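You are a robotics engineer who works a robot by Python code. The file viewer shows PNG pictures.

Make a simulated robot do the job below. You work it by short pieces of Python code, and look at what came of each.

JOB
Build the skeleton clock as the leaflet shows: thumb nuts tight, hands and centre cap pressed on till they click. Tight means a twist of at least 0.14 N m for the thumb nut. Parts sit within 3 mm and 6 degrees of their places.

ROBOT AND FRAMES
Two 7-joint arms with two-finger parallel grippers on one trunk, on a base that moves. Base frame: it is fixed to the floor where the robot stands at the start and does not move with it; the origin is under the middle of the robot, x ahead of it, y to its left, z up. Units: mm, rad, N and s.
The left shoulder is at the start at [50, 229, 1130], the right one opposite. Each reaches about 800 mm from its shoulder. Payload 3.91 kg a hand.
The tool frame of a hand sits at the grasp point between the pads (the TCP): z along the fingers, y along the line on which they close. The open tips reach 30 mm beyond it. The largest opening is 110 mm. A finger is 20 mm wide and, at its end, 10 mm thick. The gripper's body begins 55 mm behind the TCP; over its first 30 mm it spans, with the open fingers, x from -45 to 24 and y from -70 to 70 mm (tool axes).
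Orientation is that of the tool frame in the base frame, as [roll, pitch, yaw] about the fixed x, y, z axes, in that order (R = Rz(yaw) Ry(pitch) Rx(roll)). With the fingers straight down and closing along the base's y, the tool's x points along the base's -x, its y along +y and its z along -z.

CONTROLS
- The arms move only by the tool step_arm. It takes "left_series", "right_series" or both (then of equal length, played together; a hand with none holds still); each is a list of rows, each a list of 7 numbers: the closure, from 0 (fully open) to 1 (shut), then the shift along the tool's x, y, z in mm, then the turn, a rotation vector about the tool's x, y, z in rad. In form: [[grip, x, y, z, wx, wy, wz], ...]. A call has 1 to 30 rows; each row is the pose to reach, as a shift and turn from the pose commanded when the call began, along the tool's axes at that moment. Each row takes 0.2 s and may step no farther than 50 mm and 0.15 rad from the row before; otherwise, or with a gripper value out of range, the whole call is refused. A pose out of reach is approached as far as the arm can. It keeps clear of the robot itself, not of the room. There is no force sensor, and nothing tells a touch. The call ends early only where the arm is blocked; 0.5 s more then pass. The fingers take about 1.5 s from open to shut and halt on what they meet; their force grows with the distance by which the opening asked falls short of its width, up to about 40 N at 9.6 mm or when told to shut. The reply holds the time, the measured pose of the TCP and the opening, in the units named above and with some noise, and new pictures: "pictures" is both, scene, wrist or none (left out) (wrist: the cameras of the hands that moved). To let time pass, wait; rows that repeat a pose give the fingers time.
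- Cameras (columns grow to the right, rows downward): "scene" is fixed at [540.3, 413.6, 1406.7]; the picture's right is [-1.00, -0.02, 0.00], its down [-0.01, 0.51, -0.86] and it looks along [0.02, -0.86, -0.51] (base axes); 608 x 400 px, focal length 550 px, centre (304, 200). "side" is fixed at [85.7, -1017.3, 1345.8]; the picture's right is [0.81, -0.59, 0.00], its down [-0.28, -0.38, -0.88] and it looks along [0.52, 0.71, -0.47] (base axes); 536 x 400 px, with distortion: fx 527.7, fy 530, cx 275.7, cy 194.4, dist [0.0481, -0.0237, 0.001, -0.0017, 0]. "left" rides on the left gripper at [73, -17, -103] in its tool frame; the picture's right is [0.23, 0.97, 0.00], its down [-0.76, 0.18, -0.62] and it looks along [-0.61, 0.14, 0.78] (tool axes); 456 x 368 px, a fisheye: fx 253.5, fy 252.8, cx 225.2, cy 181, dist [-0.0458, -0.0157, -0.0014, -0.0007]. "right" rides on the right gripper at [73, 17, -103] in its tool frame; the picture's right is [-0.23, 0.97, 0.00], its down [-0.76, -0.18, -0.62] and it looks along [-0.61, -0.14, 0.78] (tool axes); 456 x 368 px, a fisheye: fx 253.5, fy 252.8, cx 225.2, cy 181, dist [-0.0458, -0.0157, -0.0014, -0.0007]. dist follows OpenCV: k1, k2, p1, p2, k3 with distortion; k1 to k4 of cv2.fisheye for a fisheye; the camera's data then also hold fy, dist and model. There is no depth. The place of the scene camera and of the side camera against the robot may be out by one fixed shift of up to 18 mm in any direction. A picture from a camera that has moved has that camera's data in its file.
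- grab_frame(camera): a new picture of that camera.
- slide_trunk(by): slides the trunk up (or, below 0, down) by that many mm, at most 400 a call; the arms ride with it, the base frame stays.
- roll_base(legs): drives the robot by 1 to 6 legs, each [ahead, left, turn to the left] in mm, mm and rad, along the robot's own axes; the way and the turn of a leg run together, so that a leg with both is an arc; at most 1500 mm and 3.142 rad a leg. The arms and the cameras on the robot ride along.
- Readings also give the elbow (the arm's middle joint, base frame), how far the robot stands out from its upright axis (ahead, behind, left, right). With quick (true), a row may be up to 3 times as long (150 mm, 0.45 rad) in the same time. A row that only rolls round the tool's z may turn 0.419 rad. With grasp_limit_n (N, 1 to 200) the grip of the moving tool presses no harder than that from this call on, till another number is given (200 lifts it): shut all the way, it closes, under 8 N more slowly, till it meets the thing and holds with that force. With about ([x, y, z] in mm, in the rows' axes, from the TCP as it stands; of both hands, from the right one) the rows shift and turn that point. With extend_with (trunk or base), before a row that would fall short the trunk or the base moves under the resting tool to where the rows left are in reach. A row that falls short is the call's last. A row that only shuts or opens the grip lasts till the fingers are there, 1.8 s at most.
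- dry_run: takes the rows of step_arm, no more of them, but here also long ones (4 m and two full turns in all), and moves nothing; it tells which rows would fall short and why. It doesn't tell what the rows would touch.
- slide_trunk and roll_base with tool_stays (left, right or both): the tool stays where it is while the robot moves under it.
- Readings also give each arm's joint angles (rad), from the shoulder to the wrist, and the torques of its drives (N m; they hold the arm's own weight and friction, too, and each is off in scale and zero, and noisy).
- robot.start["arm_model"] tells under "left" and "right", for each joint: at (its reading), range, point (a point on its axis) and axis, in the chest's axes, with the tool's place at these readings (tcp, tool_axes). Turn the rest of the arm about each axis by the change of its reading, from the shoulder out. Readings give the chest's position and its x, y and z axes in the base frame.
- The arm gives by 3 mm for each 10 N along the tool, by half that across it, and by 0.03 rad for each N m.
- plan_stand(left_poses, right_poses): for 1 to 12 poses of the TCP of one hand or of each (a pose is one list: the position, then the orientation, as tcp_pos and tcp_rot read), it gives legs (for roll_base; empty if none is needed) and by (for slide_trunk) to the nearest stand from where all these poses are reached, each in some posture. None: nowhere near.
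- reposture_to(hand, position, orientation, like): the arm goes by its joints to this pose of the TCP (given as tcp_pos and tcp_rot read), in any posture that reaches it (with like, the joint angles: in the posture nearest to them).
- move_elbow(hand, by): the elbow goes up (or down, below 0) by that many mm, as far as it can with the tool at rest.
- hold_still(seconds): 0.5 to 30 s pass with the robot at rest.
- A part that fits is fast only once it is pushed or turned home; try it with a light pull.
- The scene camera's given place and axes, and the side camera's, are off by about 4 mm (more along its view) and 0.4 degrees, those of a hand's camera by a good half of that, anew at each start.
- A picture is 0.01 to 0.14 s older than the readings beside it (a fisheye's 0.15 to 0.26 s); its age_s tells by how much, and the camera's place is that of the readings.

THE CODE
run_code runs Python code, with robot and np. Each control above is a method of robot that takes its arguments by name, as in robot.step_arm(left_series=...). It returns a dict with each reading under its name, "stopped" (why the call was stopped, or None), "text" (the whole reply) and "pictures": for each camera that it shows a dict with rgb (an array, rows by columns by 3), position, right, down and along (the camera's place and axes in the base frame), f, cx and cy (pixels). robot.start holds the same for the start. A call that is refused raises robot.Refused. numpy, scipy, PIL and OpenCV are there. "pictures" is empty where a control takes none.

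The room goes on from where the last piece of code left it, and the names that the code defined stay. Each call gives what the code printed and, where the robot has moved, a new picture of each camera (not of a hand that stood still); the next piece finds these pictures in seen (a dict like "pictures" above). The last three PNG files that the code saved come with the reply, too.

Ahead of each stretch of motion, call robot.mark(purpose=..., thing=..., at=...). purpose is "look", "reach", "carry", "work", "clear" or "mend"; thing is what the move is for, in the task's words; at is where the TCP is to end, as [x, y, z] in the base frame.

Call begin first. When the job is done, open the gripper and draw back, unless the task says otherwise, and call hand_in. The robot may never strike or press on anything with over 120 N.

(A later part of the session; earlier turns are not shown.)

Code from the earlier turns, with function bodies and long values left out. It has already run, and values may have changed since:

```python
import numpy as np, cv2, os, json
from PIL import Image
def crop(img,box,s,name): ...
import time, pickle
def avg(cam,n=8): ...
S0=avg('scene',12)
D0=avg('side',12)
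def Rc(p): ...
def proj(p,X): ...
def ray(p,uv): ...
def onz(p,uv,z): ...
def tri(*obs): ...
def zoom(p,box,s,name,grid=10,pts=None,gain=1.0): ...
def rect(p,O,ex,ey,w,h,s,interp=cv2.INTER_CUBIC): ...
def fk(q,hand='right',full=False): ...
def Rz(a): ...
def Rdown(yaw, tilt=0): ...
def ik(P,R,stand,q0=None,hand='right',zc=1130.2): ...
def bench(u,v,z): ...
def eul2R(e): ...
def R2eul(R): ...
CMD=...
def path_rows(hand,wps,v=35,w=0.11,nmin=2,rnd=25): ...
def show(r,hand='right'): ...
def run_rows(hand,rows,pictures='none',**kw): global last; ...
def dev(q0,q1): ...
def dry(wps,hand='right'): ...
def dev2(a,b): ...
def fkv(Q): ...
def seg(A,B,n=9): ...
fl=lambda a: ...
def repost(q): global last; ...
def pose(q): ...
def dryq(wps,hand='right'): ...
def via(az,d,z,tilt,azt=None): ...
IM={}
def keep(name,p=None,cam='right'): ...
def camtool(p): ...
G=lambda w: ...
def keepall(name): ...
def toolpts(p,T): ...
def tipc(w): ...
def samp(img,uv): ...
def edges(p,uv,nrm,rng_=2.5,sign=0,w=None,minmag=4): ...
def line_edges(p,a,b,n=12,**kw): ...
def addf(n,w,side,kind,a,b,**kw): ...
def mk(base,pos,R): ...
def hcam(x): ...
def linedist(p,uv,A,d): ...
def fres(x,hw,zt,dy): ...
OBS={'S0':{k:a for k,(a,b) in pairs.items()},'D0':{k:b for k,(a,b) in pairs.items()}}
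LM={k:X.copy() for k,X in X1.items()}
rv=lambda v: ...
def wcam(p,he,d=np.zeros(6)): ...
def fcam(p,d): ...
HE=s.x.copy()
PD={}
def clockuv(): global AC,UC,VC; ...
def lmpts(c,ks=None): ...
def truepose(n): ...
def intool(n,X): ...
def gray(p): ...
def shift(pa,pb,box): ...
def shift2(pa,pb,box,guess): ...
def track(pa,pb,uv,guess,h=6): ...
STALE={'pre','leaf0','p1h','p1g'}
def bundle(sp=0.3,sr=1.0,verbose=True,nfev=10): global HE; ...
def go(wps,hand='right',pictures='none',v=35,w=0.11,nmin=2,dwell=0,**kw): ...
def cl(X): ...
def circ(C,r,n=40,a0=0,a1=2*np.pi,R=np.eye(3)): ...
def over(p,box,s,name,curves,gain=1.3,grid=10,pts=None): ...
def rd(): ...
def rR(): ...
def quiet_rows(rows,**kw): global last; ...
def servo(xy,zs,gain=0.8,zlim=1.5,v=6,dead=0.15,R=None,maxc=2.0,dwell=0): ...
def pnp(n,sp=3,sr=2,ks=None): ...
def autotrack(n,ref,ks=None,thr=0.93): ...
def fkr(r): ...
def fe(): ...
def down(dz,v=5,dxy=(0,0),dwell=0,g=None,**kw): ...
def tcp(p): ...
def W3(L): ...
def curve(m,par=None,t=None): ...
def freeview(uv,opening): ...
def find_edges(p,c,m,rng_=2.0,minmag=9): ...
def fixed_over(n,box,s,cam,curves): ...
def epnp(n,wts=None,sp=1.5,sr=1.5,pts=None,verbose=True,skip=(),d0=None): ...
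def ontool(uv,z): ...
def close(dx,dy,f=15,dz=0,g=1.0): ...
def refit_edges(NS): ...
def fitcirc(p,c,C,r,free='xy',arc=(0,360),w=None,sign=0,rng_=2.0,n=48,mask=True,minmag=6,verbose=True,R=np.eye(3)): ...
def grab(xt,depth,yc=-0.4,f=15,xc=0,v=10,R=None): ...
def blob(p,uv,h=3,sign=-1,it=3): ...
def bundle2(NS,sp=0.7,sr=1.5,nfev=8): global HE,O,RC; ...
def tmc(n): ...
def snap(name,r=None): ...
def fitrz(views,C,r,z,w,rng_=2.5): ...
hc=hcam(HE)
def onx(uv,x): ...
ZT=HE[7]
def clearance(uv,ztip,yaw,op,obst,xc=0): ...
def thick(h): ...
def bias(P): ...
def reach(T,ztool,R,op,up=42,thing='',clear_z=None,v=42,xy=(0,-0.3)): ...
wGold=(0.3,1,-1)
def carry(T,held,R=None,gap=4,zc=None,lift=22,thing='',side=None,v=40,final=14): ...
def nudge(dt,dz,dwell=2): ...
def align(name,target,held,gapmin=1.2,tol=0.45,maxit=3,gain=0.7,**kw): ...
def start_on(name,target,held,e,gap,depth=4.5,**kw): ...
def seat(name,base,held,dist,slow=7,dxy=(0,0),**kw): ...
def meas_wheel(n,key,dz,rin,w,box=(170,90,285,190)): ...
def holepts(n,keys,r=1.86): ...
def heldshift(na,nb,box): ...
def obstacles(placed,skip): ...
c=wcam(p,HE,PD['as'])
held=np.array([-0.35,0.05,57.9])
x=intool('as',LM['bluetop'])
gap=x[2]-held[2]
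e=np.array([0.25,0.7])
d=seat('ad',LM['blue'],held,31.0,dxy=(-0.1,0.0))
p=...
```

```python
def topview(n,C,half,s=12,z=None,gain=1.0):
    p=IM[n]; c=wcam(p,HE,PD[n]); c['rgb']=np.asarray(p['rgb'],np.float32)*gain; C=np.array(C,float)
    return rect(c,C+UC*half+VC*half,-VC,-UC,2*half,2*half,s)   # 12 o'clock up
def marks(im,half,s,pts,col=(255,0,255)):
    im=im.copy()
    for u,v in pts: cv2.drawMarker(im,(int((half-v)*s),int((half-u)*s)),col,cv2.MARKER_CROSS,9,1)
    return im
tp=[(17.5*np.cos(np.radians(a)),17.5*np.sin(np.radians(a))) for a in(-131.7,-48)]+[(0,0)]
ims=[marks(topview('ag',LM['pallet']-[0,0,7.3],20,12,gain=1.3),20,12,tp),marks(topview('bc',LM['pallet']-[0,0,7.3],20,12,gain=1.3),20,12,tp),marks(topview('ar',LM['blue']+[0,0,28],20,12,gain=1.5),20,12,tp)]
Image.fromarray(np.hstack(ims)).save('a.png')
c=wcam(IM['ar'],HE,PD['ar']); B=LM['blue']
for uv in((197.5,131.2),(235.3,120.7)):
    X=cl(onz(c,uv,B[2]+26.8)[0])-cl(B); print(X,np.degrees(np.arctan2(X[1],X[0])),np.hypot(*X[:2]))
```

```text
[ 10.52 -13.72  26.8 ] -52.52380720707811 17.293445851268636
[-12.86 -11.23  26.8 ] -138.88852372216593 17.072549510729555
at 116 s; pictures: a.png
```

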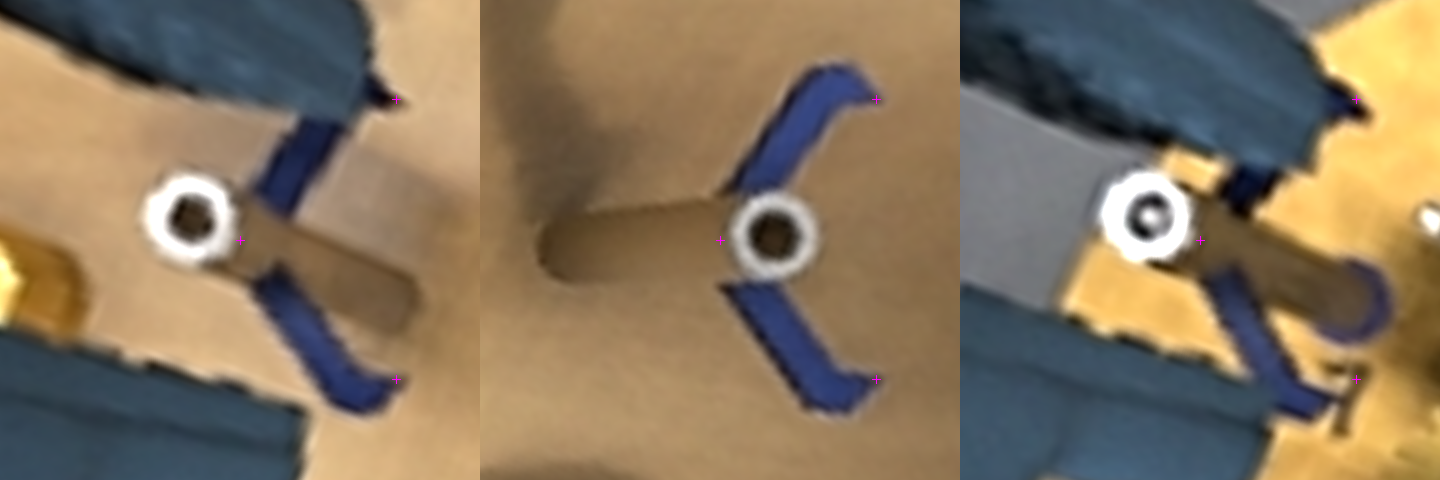

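```python
x=intool('ar',LM['bluetop']); print(x)
robot.mark(purpose='mend',thing='pallet (anchor) heading',at=fl(CMD['right']['P']))
close(0.0,float((x[1]+0.1)*0.8),f=15)
rows=[[1.0,0,0,0,0,0,-0.05],[1.0,0,0,0,0,0,-0.1],[1.0,0,0,0,0,0,-0.1],[1.0,0,0,0,0,0,-0.1]]
run_rows('right',rows)
p=snap('at'); epnp('at'); STALE.add('at'); print(intool('at',LM['bluetop']))
Image.fromarray(np.hstack([marks(topview(n,LM['blue']+[0,0,28],20,14,gain=1.5),20,14,tp) for n in('ad','at')])).save('a.png')
```

```text
[ 0.2  -2.04 23.49]
t 118.6 stopped None tcp [ 597.  -376.7  875.1] err [1.31 1.26 0.64] rot err mrad [-3.97  0.78  3.97] open 6.2
   q [1.578, 1.023, -1.785, 1.997, 1.487, -1.381, -0.248] tau [10.19, 0.0, 5.02, 0.86, 0.03, 0.06, 0.0] chest [186.9, -128.0, 1126.1]
t 119.5 stopped None tcp [ 597.1 -378.7  874.9] err [ 1.41 -0.74  0.44] rot err mrad [-3.01  4.45 -2.04] open 6.2
   q [1.576, 1.019, -1.782, 1.99, 1.491, -1.384, -0.347] tau [11.47, -0.23, 6.74, -0.05, -0.4, 0.37, -0.01] chest [186.8, -128.1, 1126.0]
at d [-0.16 -0.2  -0.24  0.03  0.84 -1.13] sd [0.12 0.14 0.09] rim:70/0.0/0.1 Aright:31/-0.6/0.9 Anear:7/0.1/0.1 Bnear:32/-0.2/0.2 Bleft:29/0.3/0.3
[-0.03  0.5  23.51]
at 120 s; pictures: scene, right, side, a.png
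```

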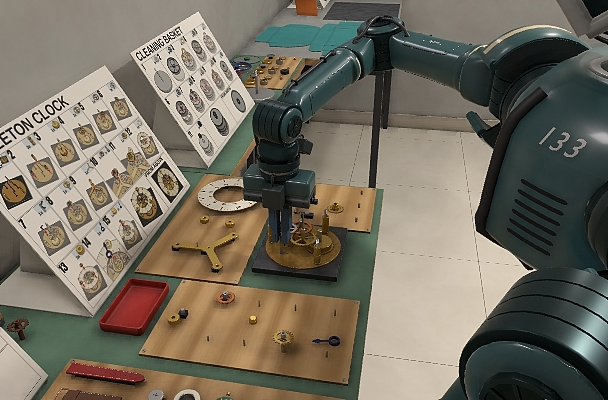

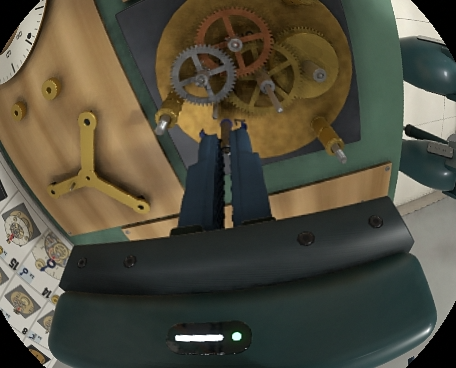

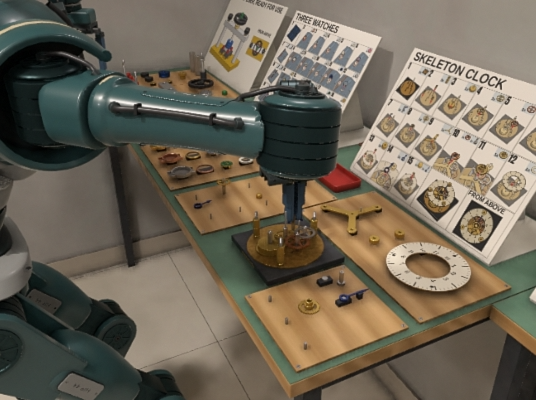

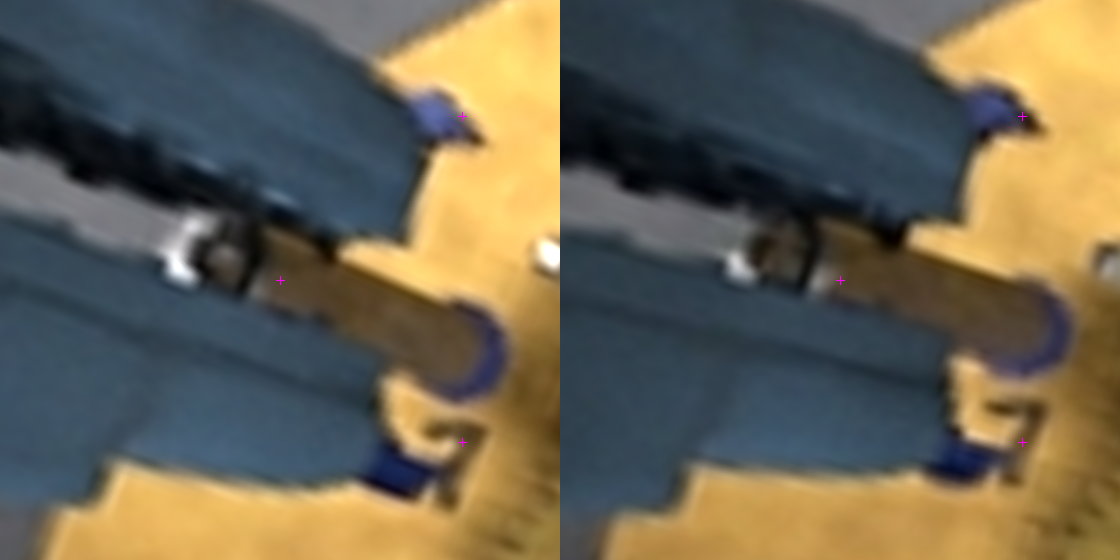

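```python
run_rows('right',[[1.0,0,0.3,0,0,0,-0.03],[1.0,0,0.4,0,0,0,-0.055]])
robot.mark(purpose='clear',thing='pallet (anchor)',at=fl(CMD['right']['P']+[0,0,50]))
r=run_rows('right',[[G(22),0,0,0,0,0,0]])
p=snap('au'); epnp('au')
Image.fromarray(np.hstack([marks(topview('ag',LM['pallet']-[0,0,7.3],20,14,gain=1.3),20,14,tp),marks(topview('au',LM['blue']+[0,0,28],20,14,gain=1.5),20,14,tp)])).save('a.png')
```

```text
t 120.1 stopped None tcp [ 596.8 -378.7  874.9] err [ 1.49 -0.84  0.44] rot err mrad [-0.67 -3.53 -1.03] open 6.2
   q [1.576, 1.023, -1.782, 1.998, 1.482, -1.382, -0.396] tau [11.04, 0.41, 5.93, 1.0, -0.17, 0.25, -0.01] chest [187.2, -128.1, 1126.0]
t 120.9 stopped None tcp [ 596.8 -378.6  874.9] err [ 1.49 -0.74  0.44] rot err mrad [-2.03 -5.31  0.97] open 22.2
   q [1.576, 1.023, -1.782, 1.998, 1.48, -1.381, -0.396] tau [11.1, 0.35, 6.25, 0.91, -0.05, 0.0, 0.01] chest [187.1, -128.1, 1126.0]
au d [-0.18 -0.53 -0.03  0.1   1.35 -0.62] sd [0.12 0.14 0.09] rim:69/-0.0/0.1 Aright:33/0.6/0.9 Anear:5/-0.1/0.1 Afar:3/0.7/0.7 Bnear:29/-0.3/0.3 Bleft:27/0.4/0.4
at 121 s; pictures: scene, right, side, a.png
```

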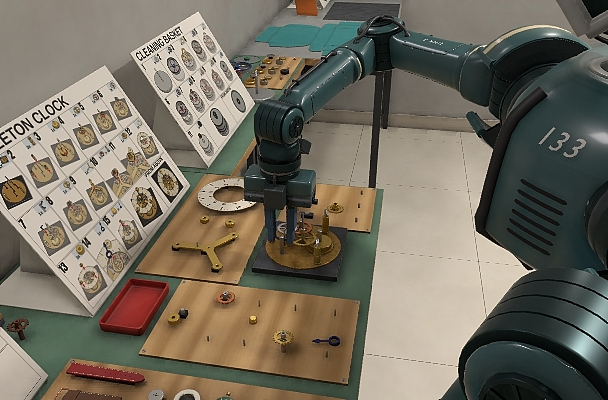

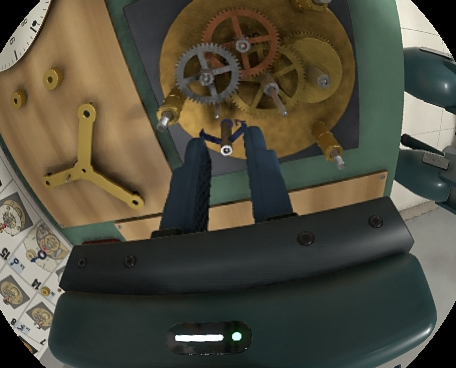

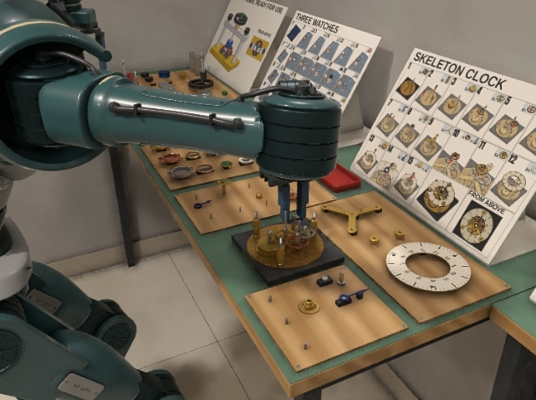

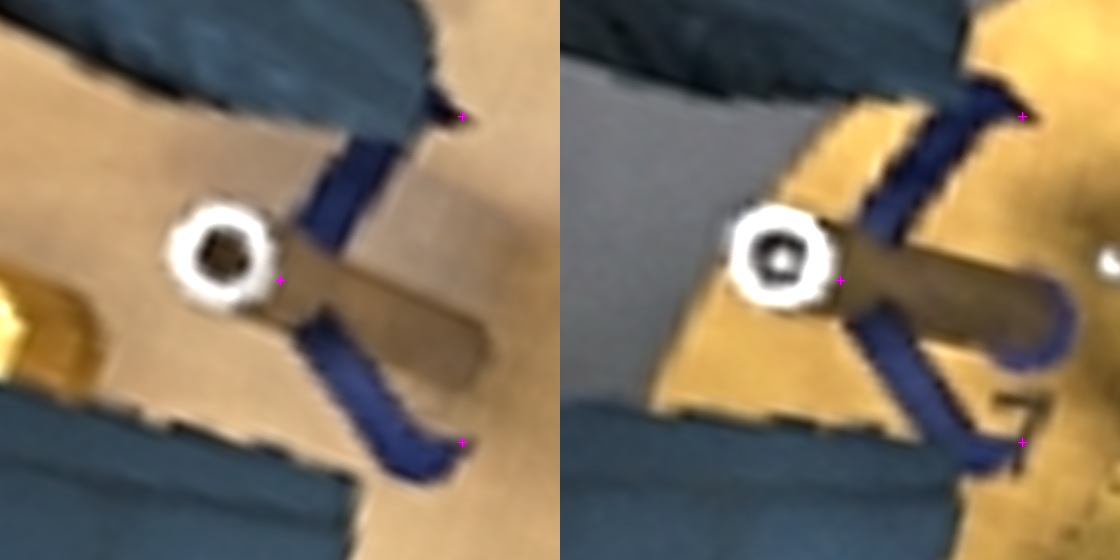

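```python
Re=Rdown(AC+np.radians(122))
r=reach(LM['yellowesc'],ZT-2.5,Re,22,up=30,thing='escape wheel',clear_z=918)
```

```text
t 123.8 stopped None tcp [ 582.8 -156.8  865.9] err [0.66 0.76 0.75] rot err mrad [-2.66  3.87 -3.08] open 22.2
   q [1.531, 0.363, -1.763, 1.82, 1.485, -1.382, -0.489] tau [14.2, 0.51, 6.56, 0.93, 0.0, -0.02, 0.0] chest [186.4, -127.6, 1129.6]
at 124 s; pictures: scene, right, side
```

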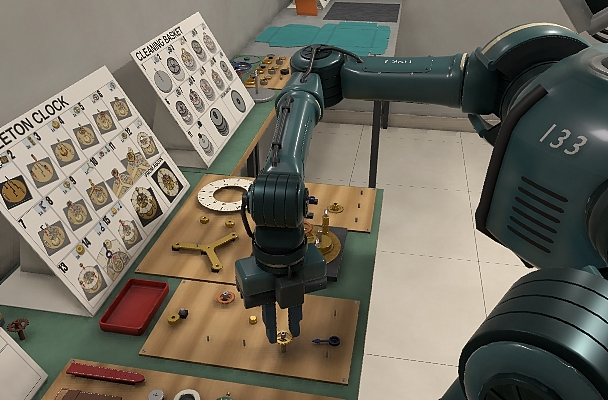

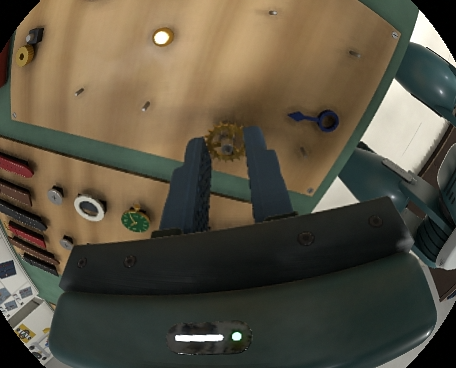

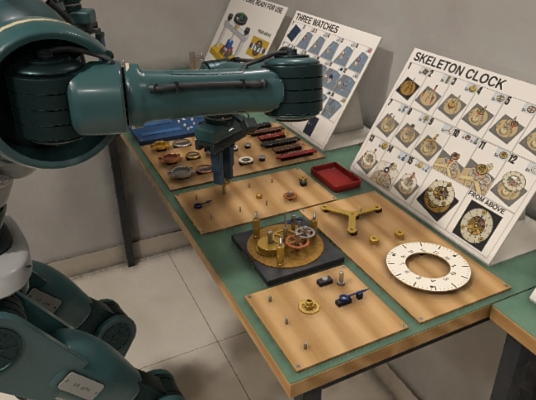

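```python
p=keepall('eg'); epnp('eg'); o=holepts('eg',['yellowesc','redsmall']); epnp('eg',pts=o); OBS['eg']=o
xt,t1,d2=meas_wheel('eg','yellowesc',7.08,9.3,wGold,box=(185,105,265,175))
zoom(p,(0,0,456,240),3,'b.png',pts=lmpts(wcam(p,HE,PD['eg'])),gain=1.3,grid=20);
```

```text
eg d [ 0.78 -2.16 -1.33 -0.18  0.19  0.41] sd [0.35 0.23 0.24] Aright:8/-0.2/0.2 Aleft:40/-0.1/0.1 Anear:33/0.1/0.1 Afar:13/0.1/0.1
{'yellowesc': [1.0, -1.0]}
eg d [ 1.23 -1.62 -1.19 -0.72  1.29 -0.11] sd [0.18 0.24 0.28] Aright:7/-0.6/0.6 Aleft:40/0.4/0.4 Anear:33/-0.0/0.1 Afar:13/0.3/0.3
model [-0.54  0.78 25.39] tmc [ 1.89 -0.86 -0.44]
circle [-0.38  0.92 25.39  1.86] n 44 mad 0.44
circle [-0.38  0.92 32.47  8.43] n 16 mad 0.4
circle [-0.59  1.36 32.47  8.67] n 16 mad 0.23
at 124 s; pictures: a.png, b.png
```

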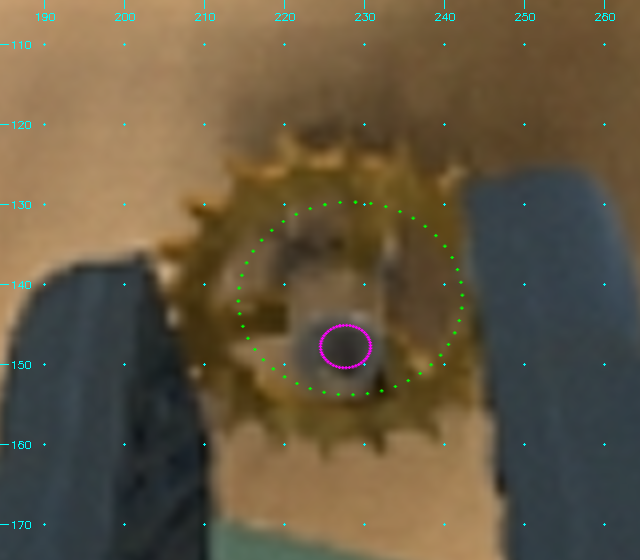

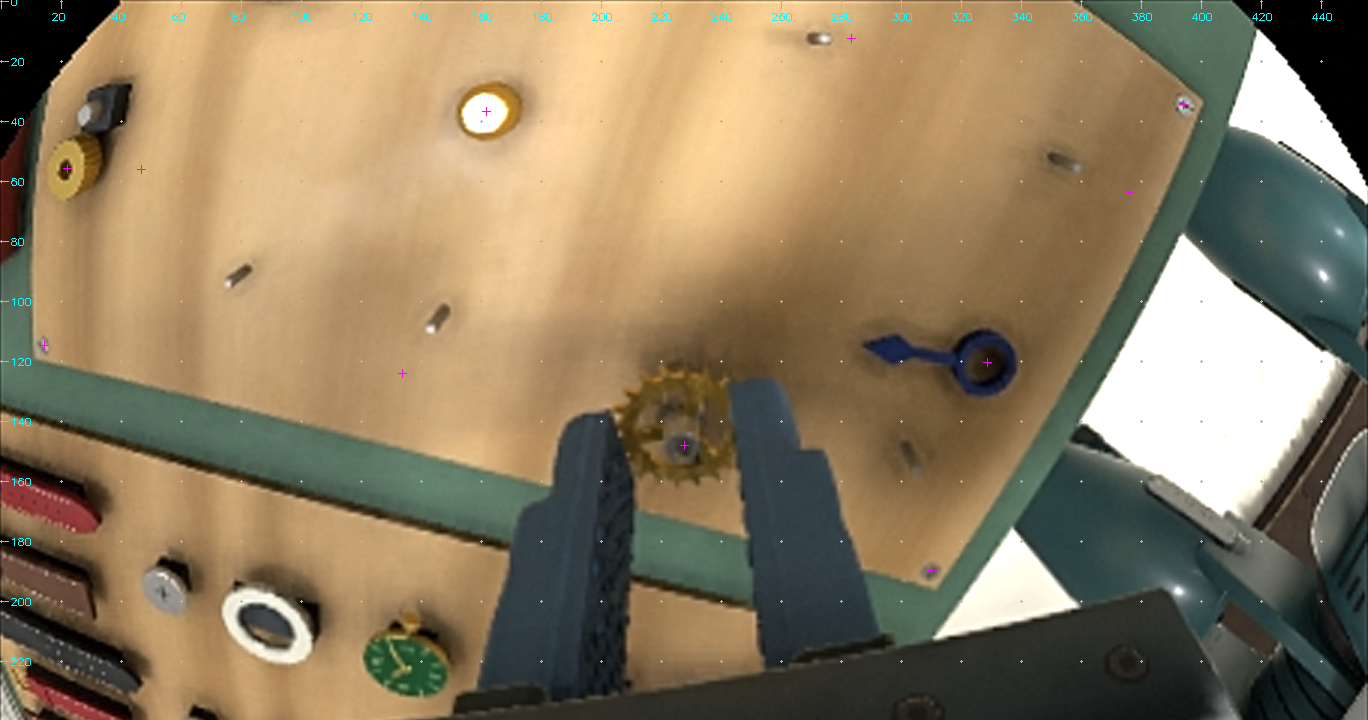

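```python
o={'yellowesc':(226.8,148.7),'screwA_nearR':(394.5,34.3),'screwA_nearL':(309.5,190),'screwA_farL':(14,115.3),'nut3':(21.7,56.3),'cap':(161.3,37.2)}
epnp('eg',pts=o); OBS['eg']=dict(o); xt=intool('eg',LM['yellowesc']); print(xt,ontool(o['yellowesc'],xt[2]))
close(-0.4,float((xt[1]+0.1)*0.8),dz=float(xt[2]-(ZT-5.3)))
def repnp(n,ref,keys):
    p=IM[n]; epnp(n,verbose=False); c=wcam(p,HE,PD[n]); ca=wcam(IM[ref],HE,PD[ref]); o={}
    for k in keys:
        uv=np.array(OBS[ref][k])
        try:
            q,cc=track(IM[ref],p,uv,uv+proj(c,LM[k])[0]-proj(ca,LM[k])[0],7 if k=='cap' else 6)
            if cc>0.85: o[k]=tuple(q)
        except Exception: pass
    print(list(o)); epnp(n,pts=o or None)
p=snap('ec'); repnp('ec','eg',['screwA_nearR','screwA_nearL','screwA_farL','nut3','cap']); xt=intool('ec',LM['yellowesc']); print(xt)
over(p,(190,105,262,175),10,'a.png',[proj(hc,circ([xt[0],-0.15,xt[2]],3.2,24)),proj(hc,circ([xt[0],-0.15,xt[2]+35],3.2,24)),proj(hc,circ([xt[0],-0.15,xt[2]+7.1],8.8,40)),proj(hc,circ([xt[0],-0.15,xt[2]+7.1],14.4,40))],gain=1.9);
```

```text
eg d [ 0.9  -2.03 -1.48  0.42  0.5  -0.35] sd [0.13 0.14 0.16] Aright:8/-0.4/0.4 Aleft:40/-0.1/0.1 Anear:33/0.0/0.1 Afar:13/0.1/0.1
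[-0.77  0.35 25.1 ] [-0.68  0.31 25.1 ]
t 125.5 stopped None tcp [ 581.7 -156.7  863.5] err [0.04 0.62 0.82] rot err mrad [-2.84  1.63  4.92] open 5.9
   q [1.525, 0.358, -1.765, 1.817, 1.48, -1.381, -0.494] tau [12.89, 0.1, 5.36, 0.77, -0.02, -0.01, 0.02] chest [186.2, -127.7, 1129.7]
['screwA_nearR', 'screwA_nearL', 'screwA_farL', 'nut3', 'cap']
ec d [ 1.74 -1.03 -1.1   0.52  1.    0.15] sd [0.17 0.14 0.16] Aright:8/-0.5/0.5 Aleft:43/-0.1/0.1 Anear:33/-0.1/0.1 Afar:12/0.3/0.3
[ 0.31  0.57 23.08]
at 126 s; pictures: scene, right, side, a.png
```

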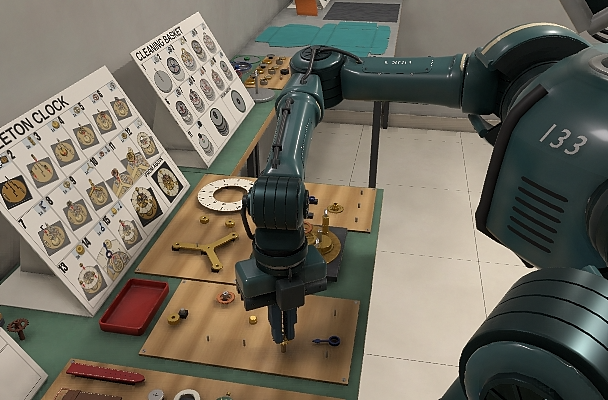

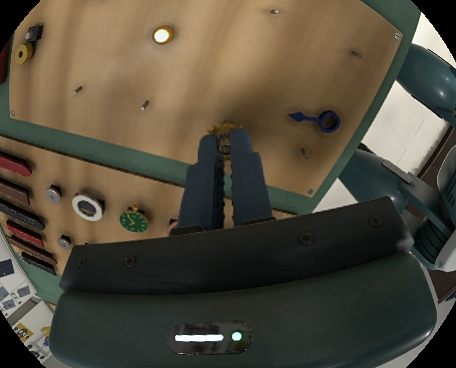

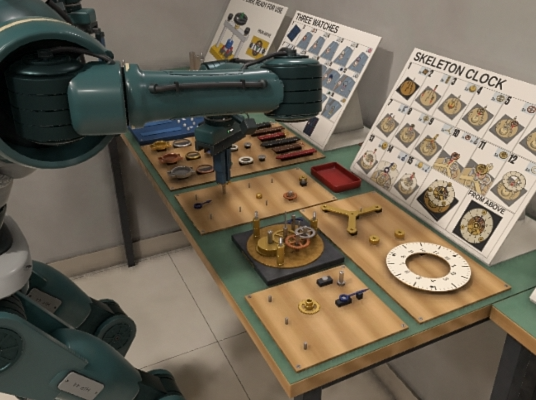

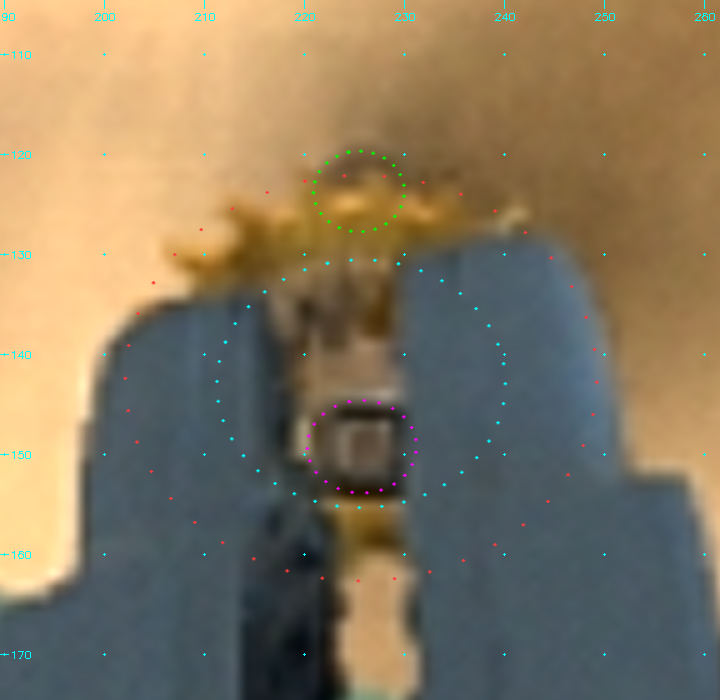

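```python
held=np.array([0.2,-0.1,58.1])
r=carry(LM['yellowtop'],held,gap=4,thing='escape wheel onto pin 8',zc=934)
```

```text
t 128.6 stopped None tcp [ 593.  -399.1  913. ] err [ 1.92 -0.33  0.18] rot err mrad [-0.99  2.4   4.93] open 6.4
   q [1.625, 1.1, -1.721, 2.021, 1.55, -1.471, -1.045] tau [11.06, 0.22, 6.33, 0.59, 0.01, -0.05, 0.05] chest [188.5, -127.9, 1128.1]
at 129 s; pictures: scene, right, side
```

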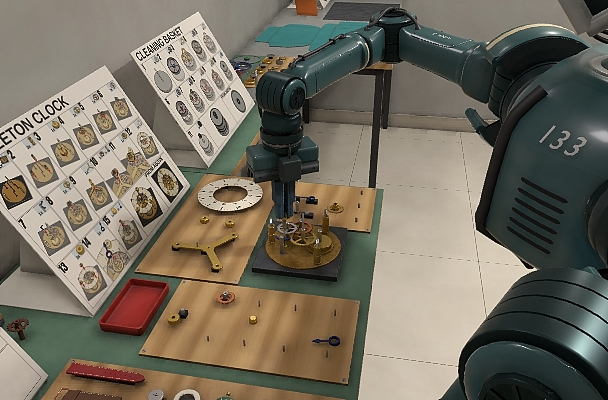

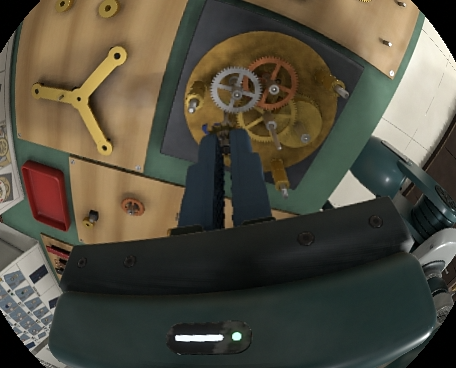

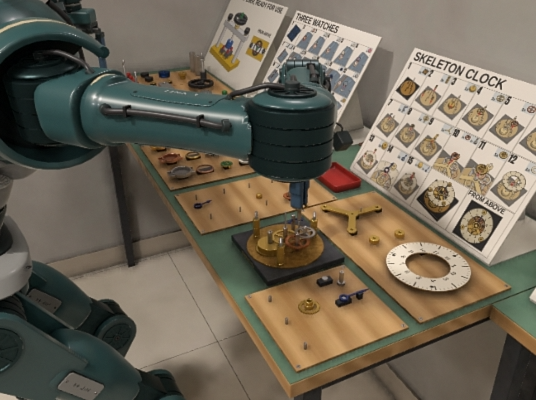

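```python
p=keepall('es'); epnp('es'); c=wcam(p,HE,PD['es']); print('pin',intool('es',LM['yellowtop']),'held',held,tmc('es'))
over(p,(185,85,265,165),11,'a.png',[proj(hc,circ(held,3.2,24)),proj(hc,circ(held-[0,0,35],3.2,24)),proj(hc,circ(held-[0,0,27.9],14.4,40))],gain=1.4,pts=lmpts(c))
zoom(p,(0,0,350,200),4,'b.png',pts=lmpts(c),gain=1.2);
```

```text
es d [-0.21 -1.69 -0.4  -0.13  1.34  0.15] sd [0.13 0.15 0.14] rim:88/-0.0/0.1 Cnear:16/0.8/0.8 Cleft:31/-0.2/0.2 Aright:23/-0.6/0.6 Afar:31/0.7/0.7 Bnear:35/-0.7/0.7 Bleft:35/0.2/0.2
pin [-0.31 -0.28 61.45] held [ 0.2 -0.1 58.1] [ 1.71 -2.02 -0.22]
at 129 s; pictures: a.png, b.png
```

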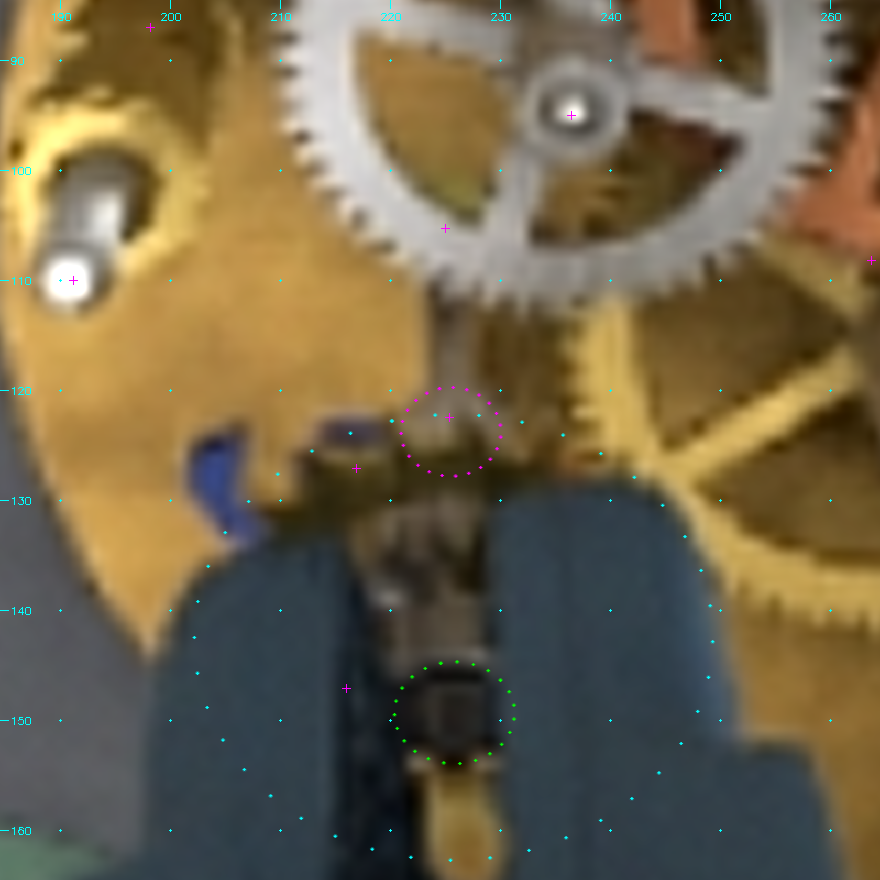

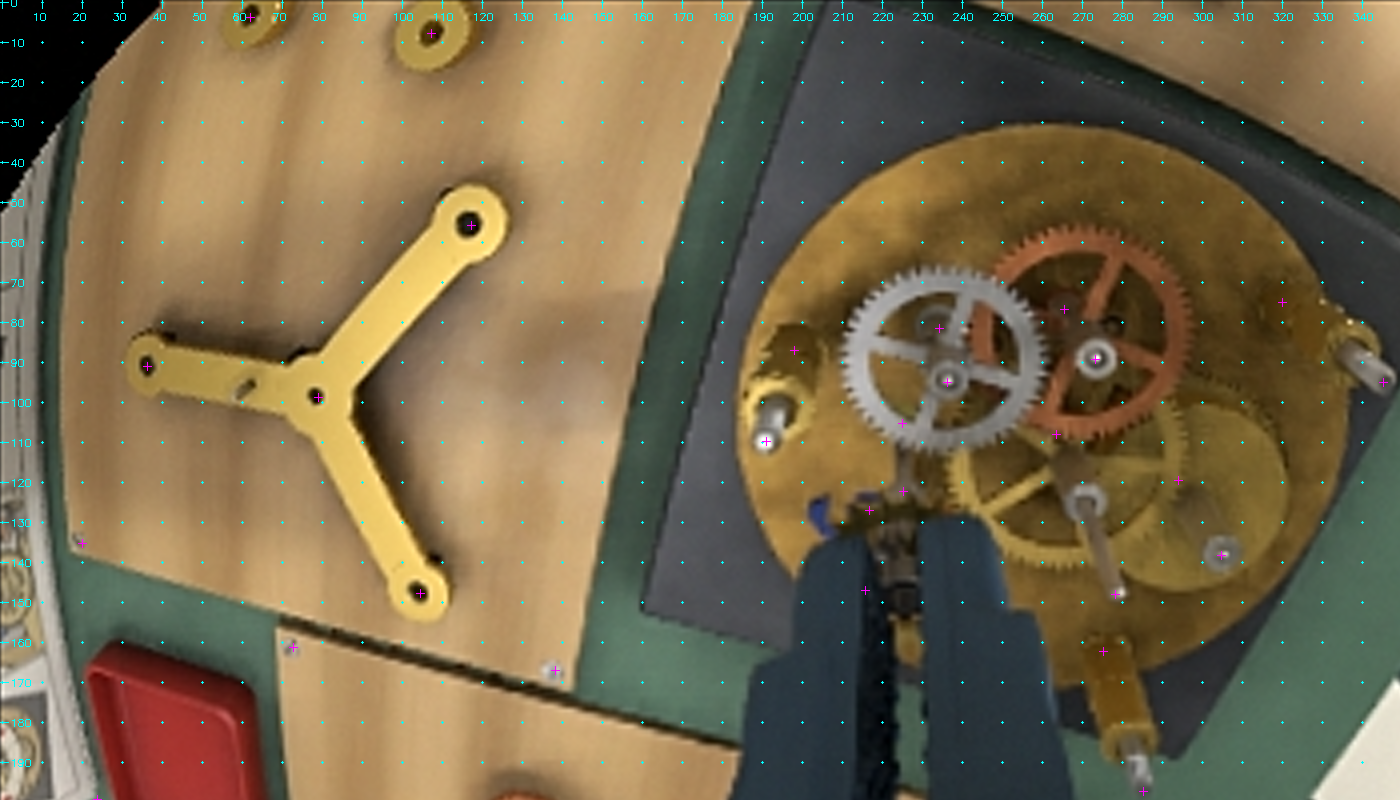

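```python
OBS['es']={'bridge1':(116.7,55.5),'bridge2':(36.4,90.8),'bridgec':(78.5,98.3),'bridge3':(104.2,147.5),'nut1':(107.2,8),'nut2':(62,4),'screwB':(137.6,167),'screwA_farR':(72.5,161),'screwB2':(19.3,134.7),'whitetop':(236.4,94.6),'redtop':(273.5,88.7),'stud3top':(190.7,110),'ctop':(279,147.8),'barrelpintop':(305,137.7)}
held=np.array([0.05,-0.1,58.1]); x=intool('es',LM['yellowtop']); gap=x[2]-held[2]; e=np.array([-0.5,0.0])
d=start_on('ei',LM['yellowtop'],held,e*1.6,gap); STALE.add('ei')
Image.fromarray(np.hstack([zoom(IM[n],(185,95,265,165),8,None,gain=1.5) for n in('es','ei')])).save('a.png')
```

```text
down 7.9 fk [ 591.77 -398.68  905.  ] lag [-1.21 -0.55  0.25] fk-cmd [ 0.84 -0.29  0.03] op 6.4 tau [10.64, -0.5, 6.21, 0.89, -0.06, -0.04, 0.0] 
ei pin-held [ 0.12  0.29 -4.48]
at 130 s; pictures: scene, right, side, a.png
```

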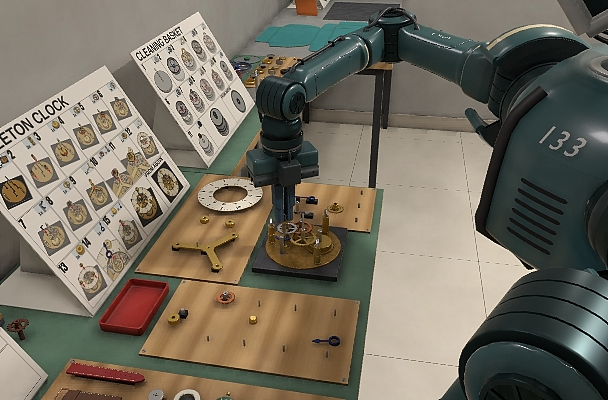

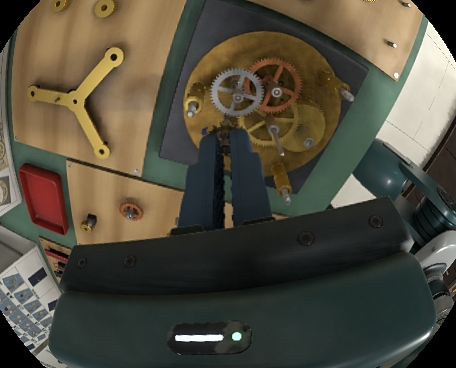

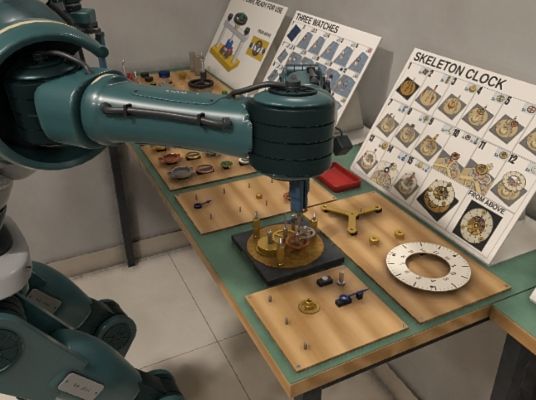

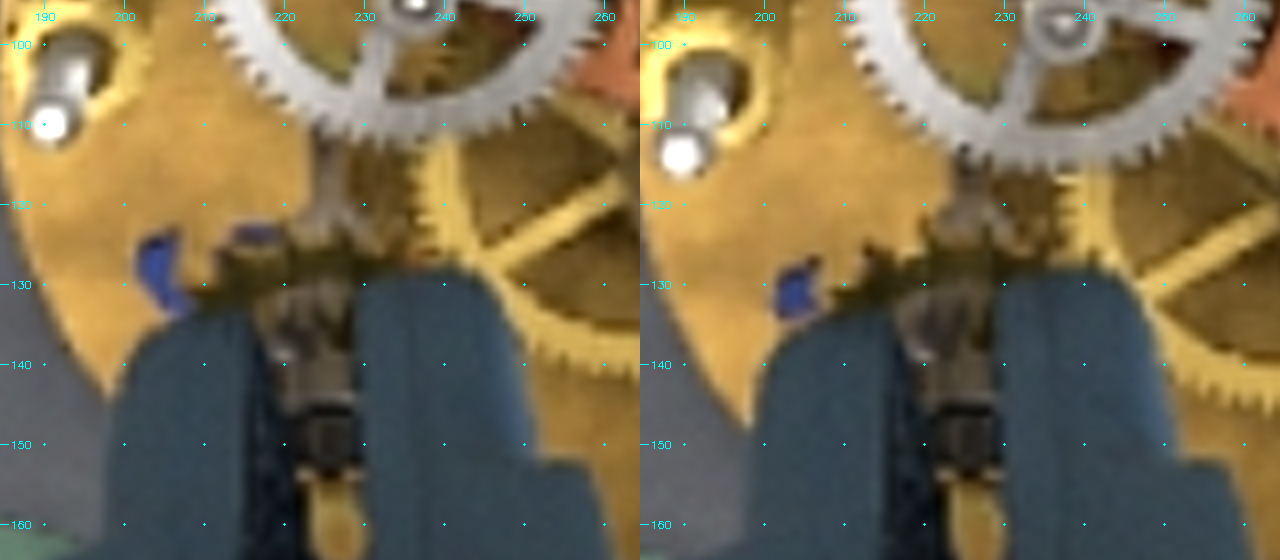

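```python
d=seat('ed',LM['yellow'],held,29.7,dxy=(-0.2,0.0)); STALE.add('ed')
if d[2]<1.5:
    robot.mark(purpose='clear',thing='escape wheel',at=fl(CMD['right']['P']+[0,0,50]))
    r=run_rows('right',[[G(13),0,0,0,0,0,0]])
    p=snap('er'); epnp('er')
    Image.fromarray(np.hstack([zoom(IM[n],(185,100,265,180),8,None,gain=1.6) for n in('ed','er')])).save('a.png')
```

```text
lag [ 0.13 -1.07 -0.55] tau [9.88, 0.47, 5.72, 1.07, -0.01, 0.17, 0.01] op 6.4
ed base-held [-0.14  0.23 -0.01]
t 132.2 stopped None tcp [ 591.8 -399.1  874.9] err [ 1.07 -0.7  -0.37] rot err mrad [-2.84  1.63  6.92] open 13.2
   q [1.574, 1.084, -1.784, 2.004, 1.482, -1.382, -1.038] tau [9.95, 0.47, 6.23, 1.03, 0.01, 0.0, -0.01] chest [186.8, -129.0, 1127.4]
er d [ 1.04 -1.01 -0.18  0.17  0.25 -0.38] sd [0.09 0.1  0.12] rim:84/-0.0/0.1 Cnear:11/0.3/0.3 Cleft:29/-0.6/0.6 Aright:7/-0.3/0.6 Afar:26/-0.2/0.2 Bnear:33/-0.6/0.6 Bleft:17/1.3/1.3
at 132 s; pictures: scene, right, side, a.png
```

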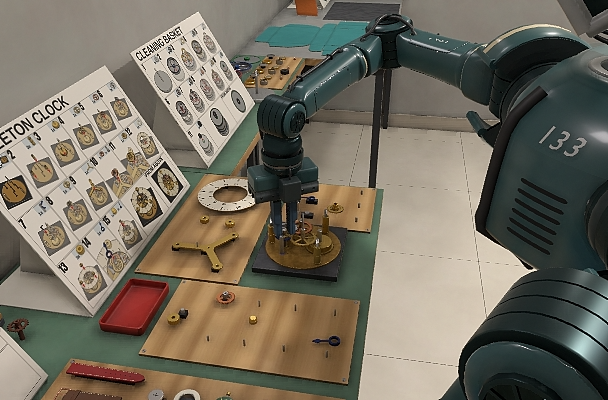

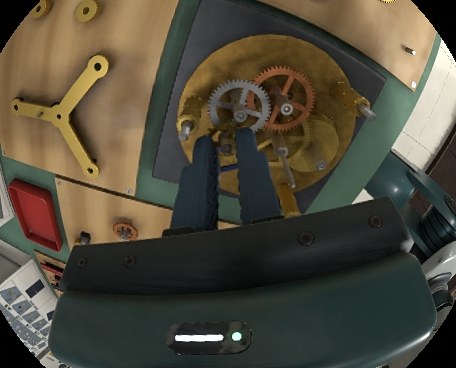

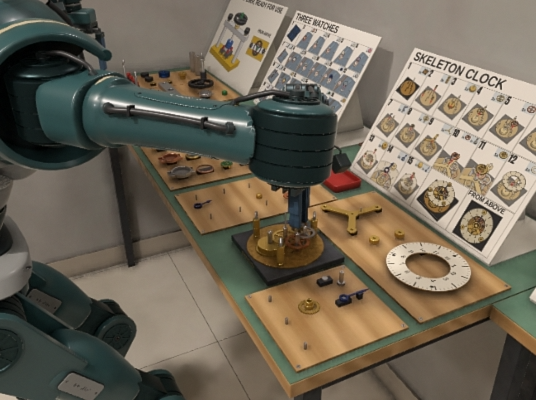

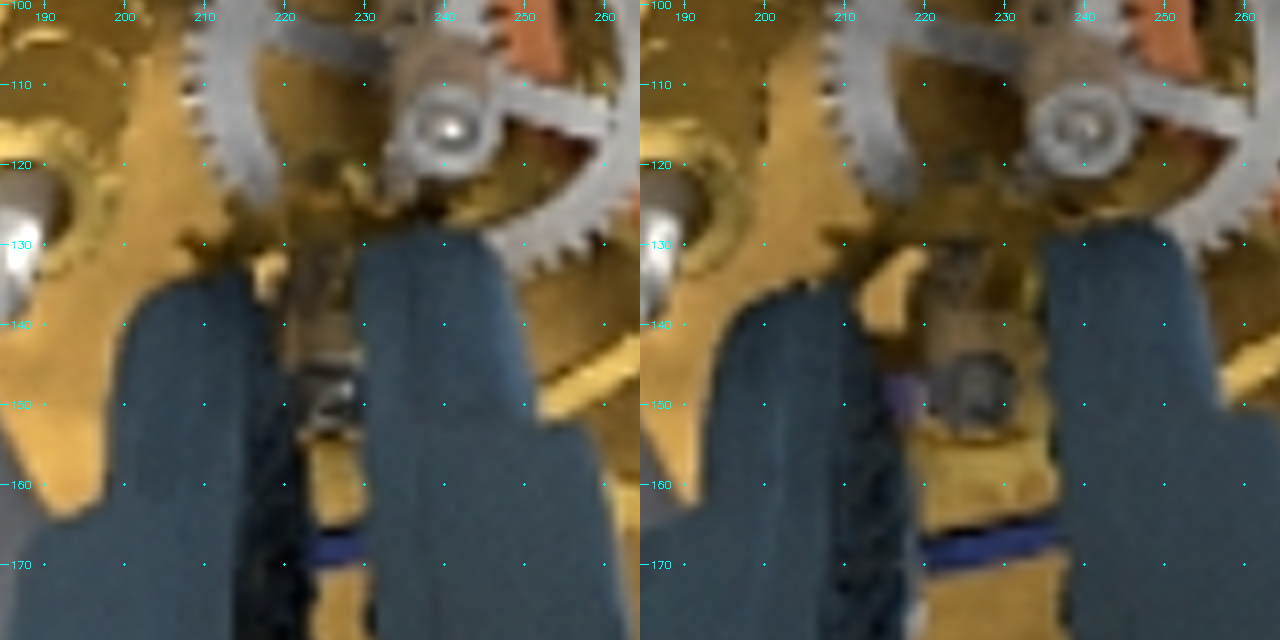

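```python
OBS['as']={'redtop':(224.2,37.3),'whitetop':(200.6,67.7),'barrelpintop':(295.5,54.2),'ctop':(260.6,80.7),'yellowtop':(214.2,96),'blue':(226.3,104.7),'stud3top':(170,109.6),'stud1top':(325.2,122.3)}
OBS['gs']={'barrelpintop':(215.8,75.7),'cbot':(224.7,96.2),'blue':(262.7,119.3),'bluetop':(267.7,135.6),'stud1top':(280.6,65),'stud2top':(151.8,94.4)}
OBS['rs']={'barrelpintop':(253.5,65.8),'ctop':(269.6,128),'blue':(296.4,119.3),'bluetop':(307.7,138.7),'yellowtop':(279.7,143.8),'stud2top':(176,84.8)}
OBS['bs']={'stud1top':(302,117.3),'stud2top':(155.6,147),'blue':(274.5,161),'bluetop':(281.3,185)}
t=time.time(); bundle2(['p1h','p1g2','p1s','p2g','p2s','p3s','bh','bc','bs','gg','gs','rg','rs','wg','ag','as','eg','es'],nfev=6); print(time.time()-t)
hc=hcam(HE); ZT=HE[7]
for k in['ctop','stud1top','stud2top','stud3top','barrelpintop','screwB']: print(k,cl(LM[k]))
for k in['bridge1','bridge2','bridge3']:
    d=cl(LM[k])-cl(LM['bridgec']); print(k,d,np.hypot(*d[:2]),np.degrees(np.arctan2(d[1],d[0])))
print(cl(LM['bridgec']))
a=topview('es',LM['bridgec'],75,5,gain=1.2); b=topview('ws',LM['bridgec'],75,5,gain=1.2)
Image.fromarray(np.hstack([a,topview('au',LM['bridgec'],75,5,gain=1.2)])).save('a.png')
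a=zoom(S0,(165,225,245,280),8,None); b=zoom(D0,(312,195,392,250),8,None); Image.fromarray(np.hstack([a,b])).save('b.png')
zoom(IM['leaf0'],(125,0,175,25),14,'c.png',gain=1.6);
```

```text
S0 rms 0.22 d [  2.93  -4.54 -14.67  -4.1   -1.33  -6.8 ] 
D0 rms 0.25 d [ -0.63  -4.63 -12.23  -0.01  -0.35  -1.22] 
start rms 0.30 d [-0.12  0.5  -0.12  0.59  0.38  0.61] 
pre rms 0.26 d [-0.58  2.31 -0.03 -4.23 -3.61  1.88] 
leaf0 rms 0.14 d [ 0.66  1.17 -0.01  0.76 -0.23 -0.44] 
p1h rms 0.26 d [ 0.87 -0.45  1.36  1.78  0.66  0.08]  rim:-0.0 plinthL:0.0 Cnear:0.1 Cleft:0.0 Cright:-0.0 Aright:0.3 Anear:0.3 Afar:0.1
p1g rms 0.23 d [-1.03  0.91  5.14  0.33  1.61 -0.19] 
p1g2 rms 0.21 d [-0.33  0.89 -0.02  0.58 -0.92  1.  ]  rim:0.0 plinthL:0.0 Cnear:0.2 Cleft:-0.1 Cright:0.1 Aright:0.4
p1s rms 0.30 d [ 0.3  -0.05  0.66 -0.1  -1.01  0.23]  rim:0.0 Cnear:-0.2 Cfar:0.1 Cleft:0.1 Cright:0.2 Aright:0.1 Aleft:0.1 Anear:-0.1 Afar:-0.0 Bnear:0.3 Bleft:-0.1
p2g rms 0.34 d [ 0.18  0.61  0.23 -1.98  1.01  2.42]  rim:0.1 plinthL:0.0 Cnear:0.1 Cleft:0.0 Cright:-0.1 Aright:0.4 Bnear:-0.5
p2s rms 0.18 d [-0.01 -0.31  0.18 -2.46  0.05 -0.31]  rim:-0.0 Cfar:-0.0 Cleft:0.1 Cright:-0.1 Aright:0.0 Aleft:0.0 Afar:-0.1 Bnear:-0.0 Bleft:0.0
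p3s rms 0.22 d [ 0.5   0.23 -0.33  0.3  -0.04  0.51]  rim:0.1 Cnear:-0.2 Cfar:-0.1 Cleft:-0.0 Cright:-0.1 Aright:-0.1 Aleft:-0.1 Anear:-0.1 Bnear:-0.0 Bleft:-0.1
bh rms 0.11 d [ 0.09  0.18  0.32  1.33  0.85 -1.02]  rim:0.0 Aright:0.1 Aleft:-0.0 Afar:-0.1 Bnear:-0.2 Bleft:0.2
bc rms 0.15 d [ 0.22  0.52  0.61  0.05 -0.81 -1.99]  rim:0.1 Aright:0.1 Aleft:-0.0 Afar:0.0 Bnear:-0.2 Bleft:-0.1
p3g rms 0.03 d [ 0.33 -0.13  0.24 -0.01 -0.02 -0.  ] 
gg rms 0.17 d [ 0.04 -0.09 -0.14  0.55  0.5   1.  ]  rim:0.0 Cfar:0.1 Aright:-0.1 Aleft:0.0 Anear:-0.1 Bnear:0.4
rg rms 0.09 d [-0.61  0.41  0.07 -0.2   3.   -0.09]  rim:0.2 Aright:0.3 Aleft:0.0 Bnear:-0.3 Bleft:-0.2
wg rms 0.32 d [-1.   -0.39 -0.35  0.55  0.32  0.67]  rim:-0.1 Aright:-0.1 Anear:0.1 Bnear:-0.6 Bleft:-0.2
ag rms 0.22 d [-0.59  0.12  1.12 -0.22  1.54  0.55]  Aright:-0.0 Aleft:-0.1 Anear:0.0 Afar:0.0 Bnear:0.4 Bleft:0.0
eg rms 0.25 d [ 0.89 -1.24 -0.62  0.08  0.03  0.28]  Aright:-0.1 Aleft:-0.1 Anear:0.0 Afar:0.1
es rms 0.19 d [-0.48 -0.62 -0.36 -0.74  0.56  1.19]  rim:-0.1 Cnear:0.2 Cleft:0.0 Aright:-0.3 Afar:0.0 Bnear:-0.1 Bleft:0.1
as rms 0.21 d [ 0.9  -0.35 -1.41  1.24  1.52 -0.76]  rim:0.1 Aright:0.3 Anear:0.0 Afar:0.1 Bnear:-0.1 Bleft:-0.1
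gs rms 0.15 d [-0.13 -1.28 -0.1  -1.81 -0.15 -1.02]  rim:-0.0 Cnear:-0.1 Cfar:-0.1 Cleft:0.1 Cright:0.0 Aright:-0.1 Aleft:-0.0 Afar:-0.1 Bnear:0.0 Bleft:-0.1
rs rms 0.10 d [ 0.35 -0.11 -0.55 -0.69 -1.08 -0.21]  rim:-0.0 Cnear:-0.1 Cfar:-0.0 Cleft:0.0 Cright:0.1 Aright:-0.1 Aleft:0.1 Afar:0.0 Bnear:0.3 Bleft:-0.0
bs rms 0.12 d [-0.53  0.43  0.21 -1.26 -0.36 -2.35]  rim:-0.0 Cnear:-0.2 Cfar:-0.1 Cleft:-0.0 Cright:-0.0 Aright:0.0 Aleft:-0.1 Afar:-0.1 Bnear:0.2 Bleft:0.0
HE [ 3.25 -0.39 -0.25 -4.37 -2.67  1.64  9.47 29.13  0.54] rim [67.97 -0.23  0.21] -0.11304289964038444 [-0.22  0.34  0.2 ] -9.651790763929588
38.428537368774414
ctop [-0.01  0.02 66.63]
stud1top [-33.31  47.8   50.77]
stud2top [-33.19 -47.66  50.78]
stud3top [58.31 -0.03 50.78]
barrelpintop [-30.01  -0.06  34.47]
screwB [ 96.29 106.34 -11.94]
bridge1 [-33.51 -47.74  -0.01] 58.32472841443944 -125.06159279490721
bridge2 [58.58  0.   -0.01] 58.584350240362085 0.0019629609044442987
bridge3 [-33.4   47.55  -0.01] 58.10991399426127 125.08349623938375
[166.71  37.12  -1.15]
at 132 s; pictures: a.png, b.png, c.png
```

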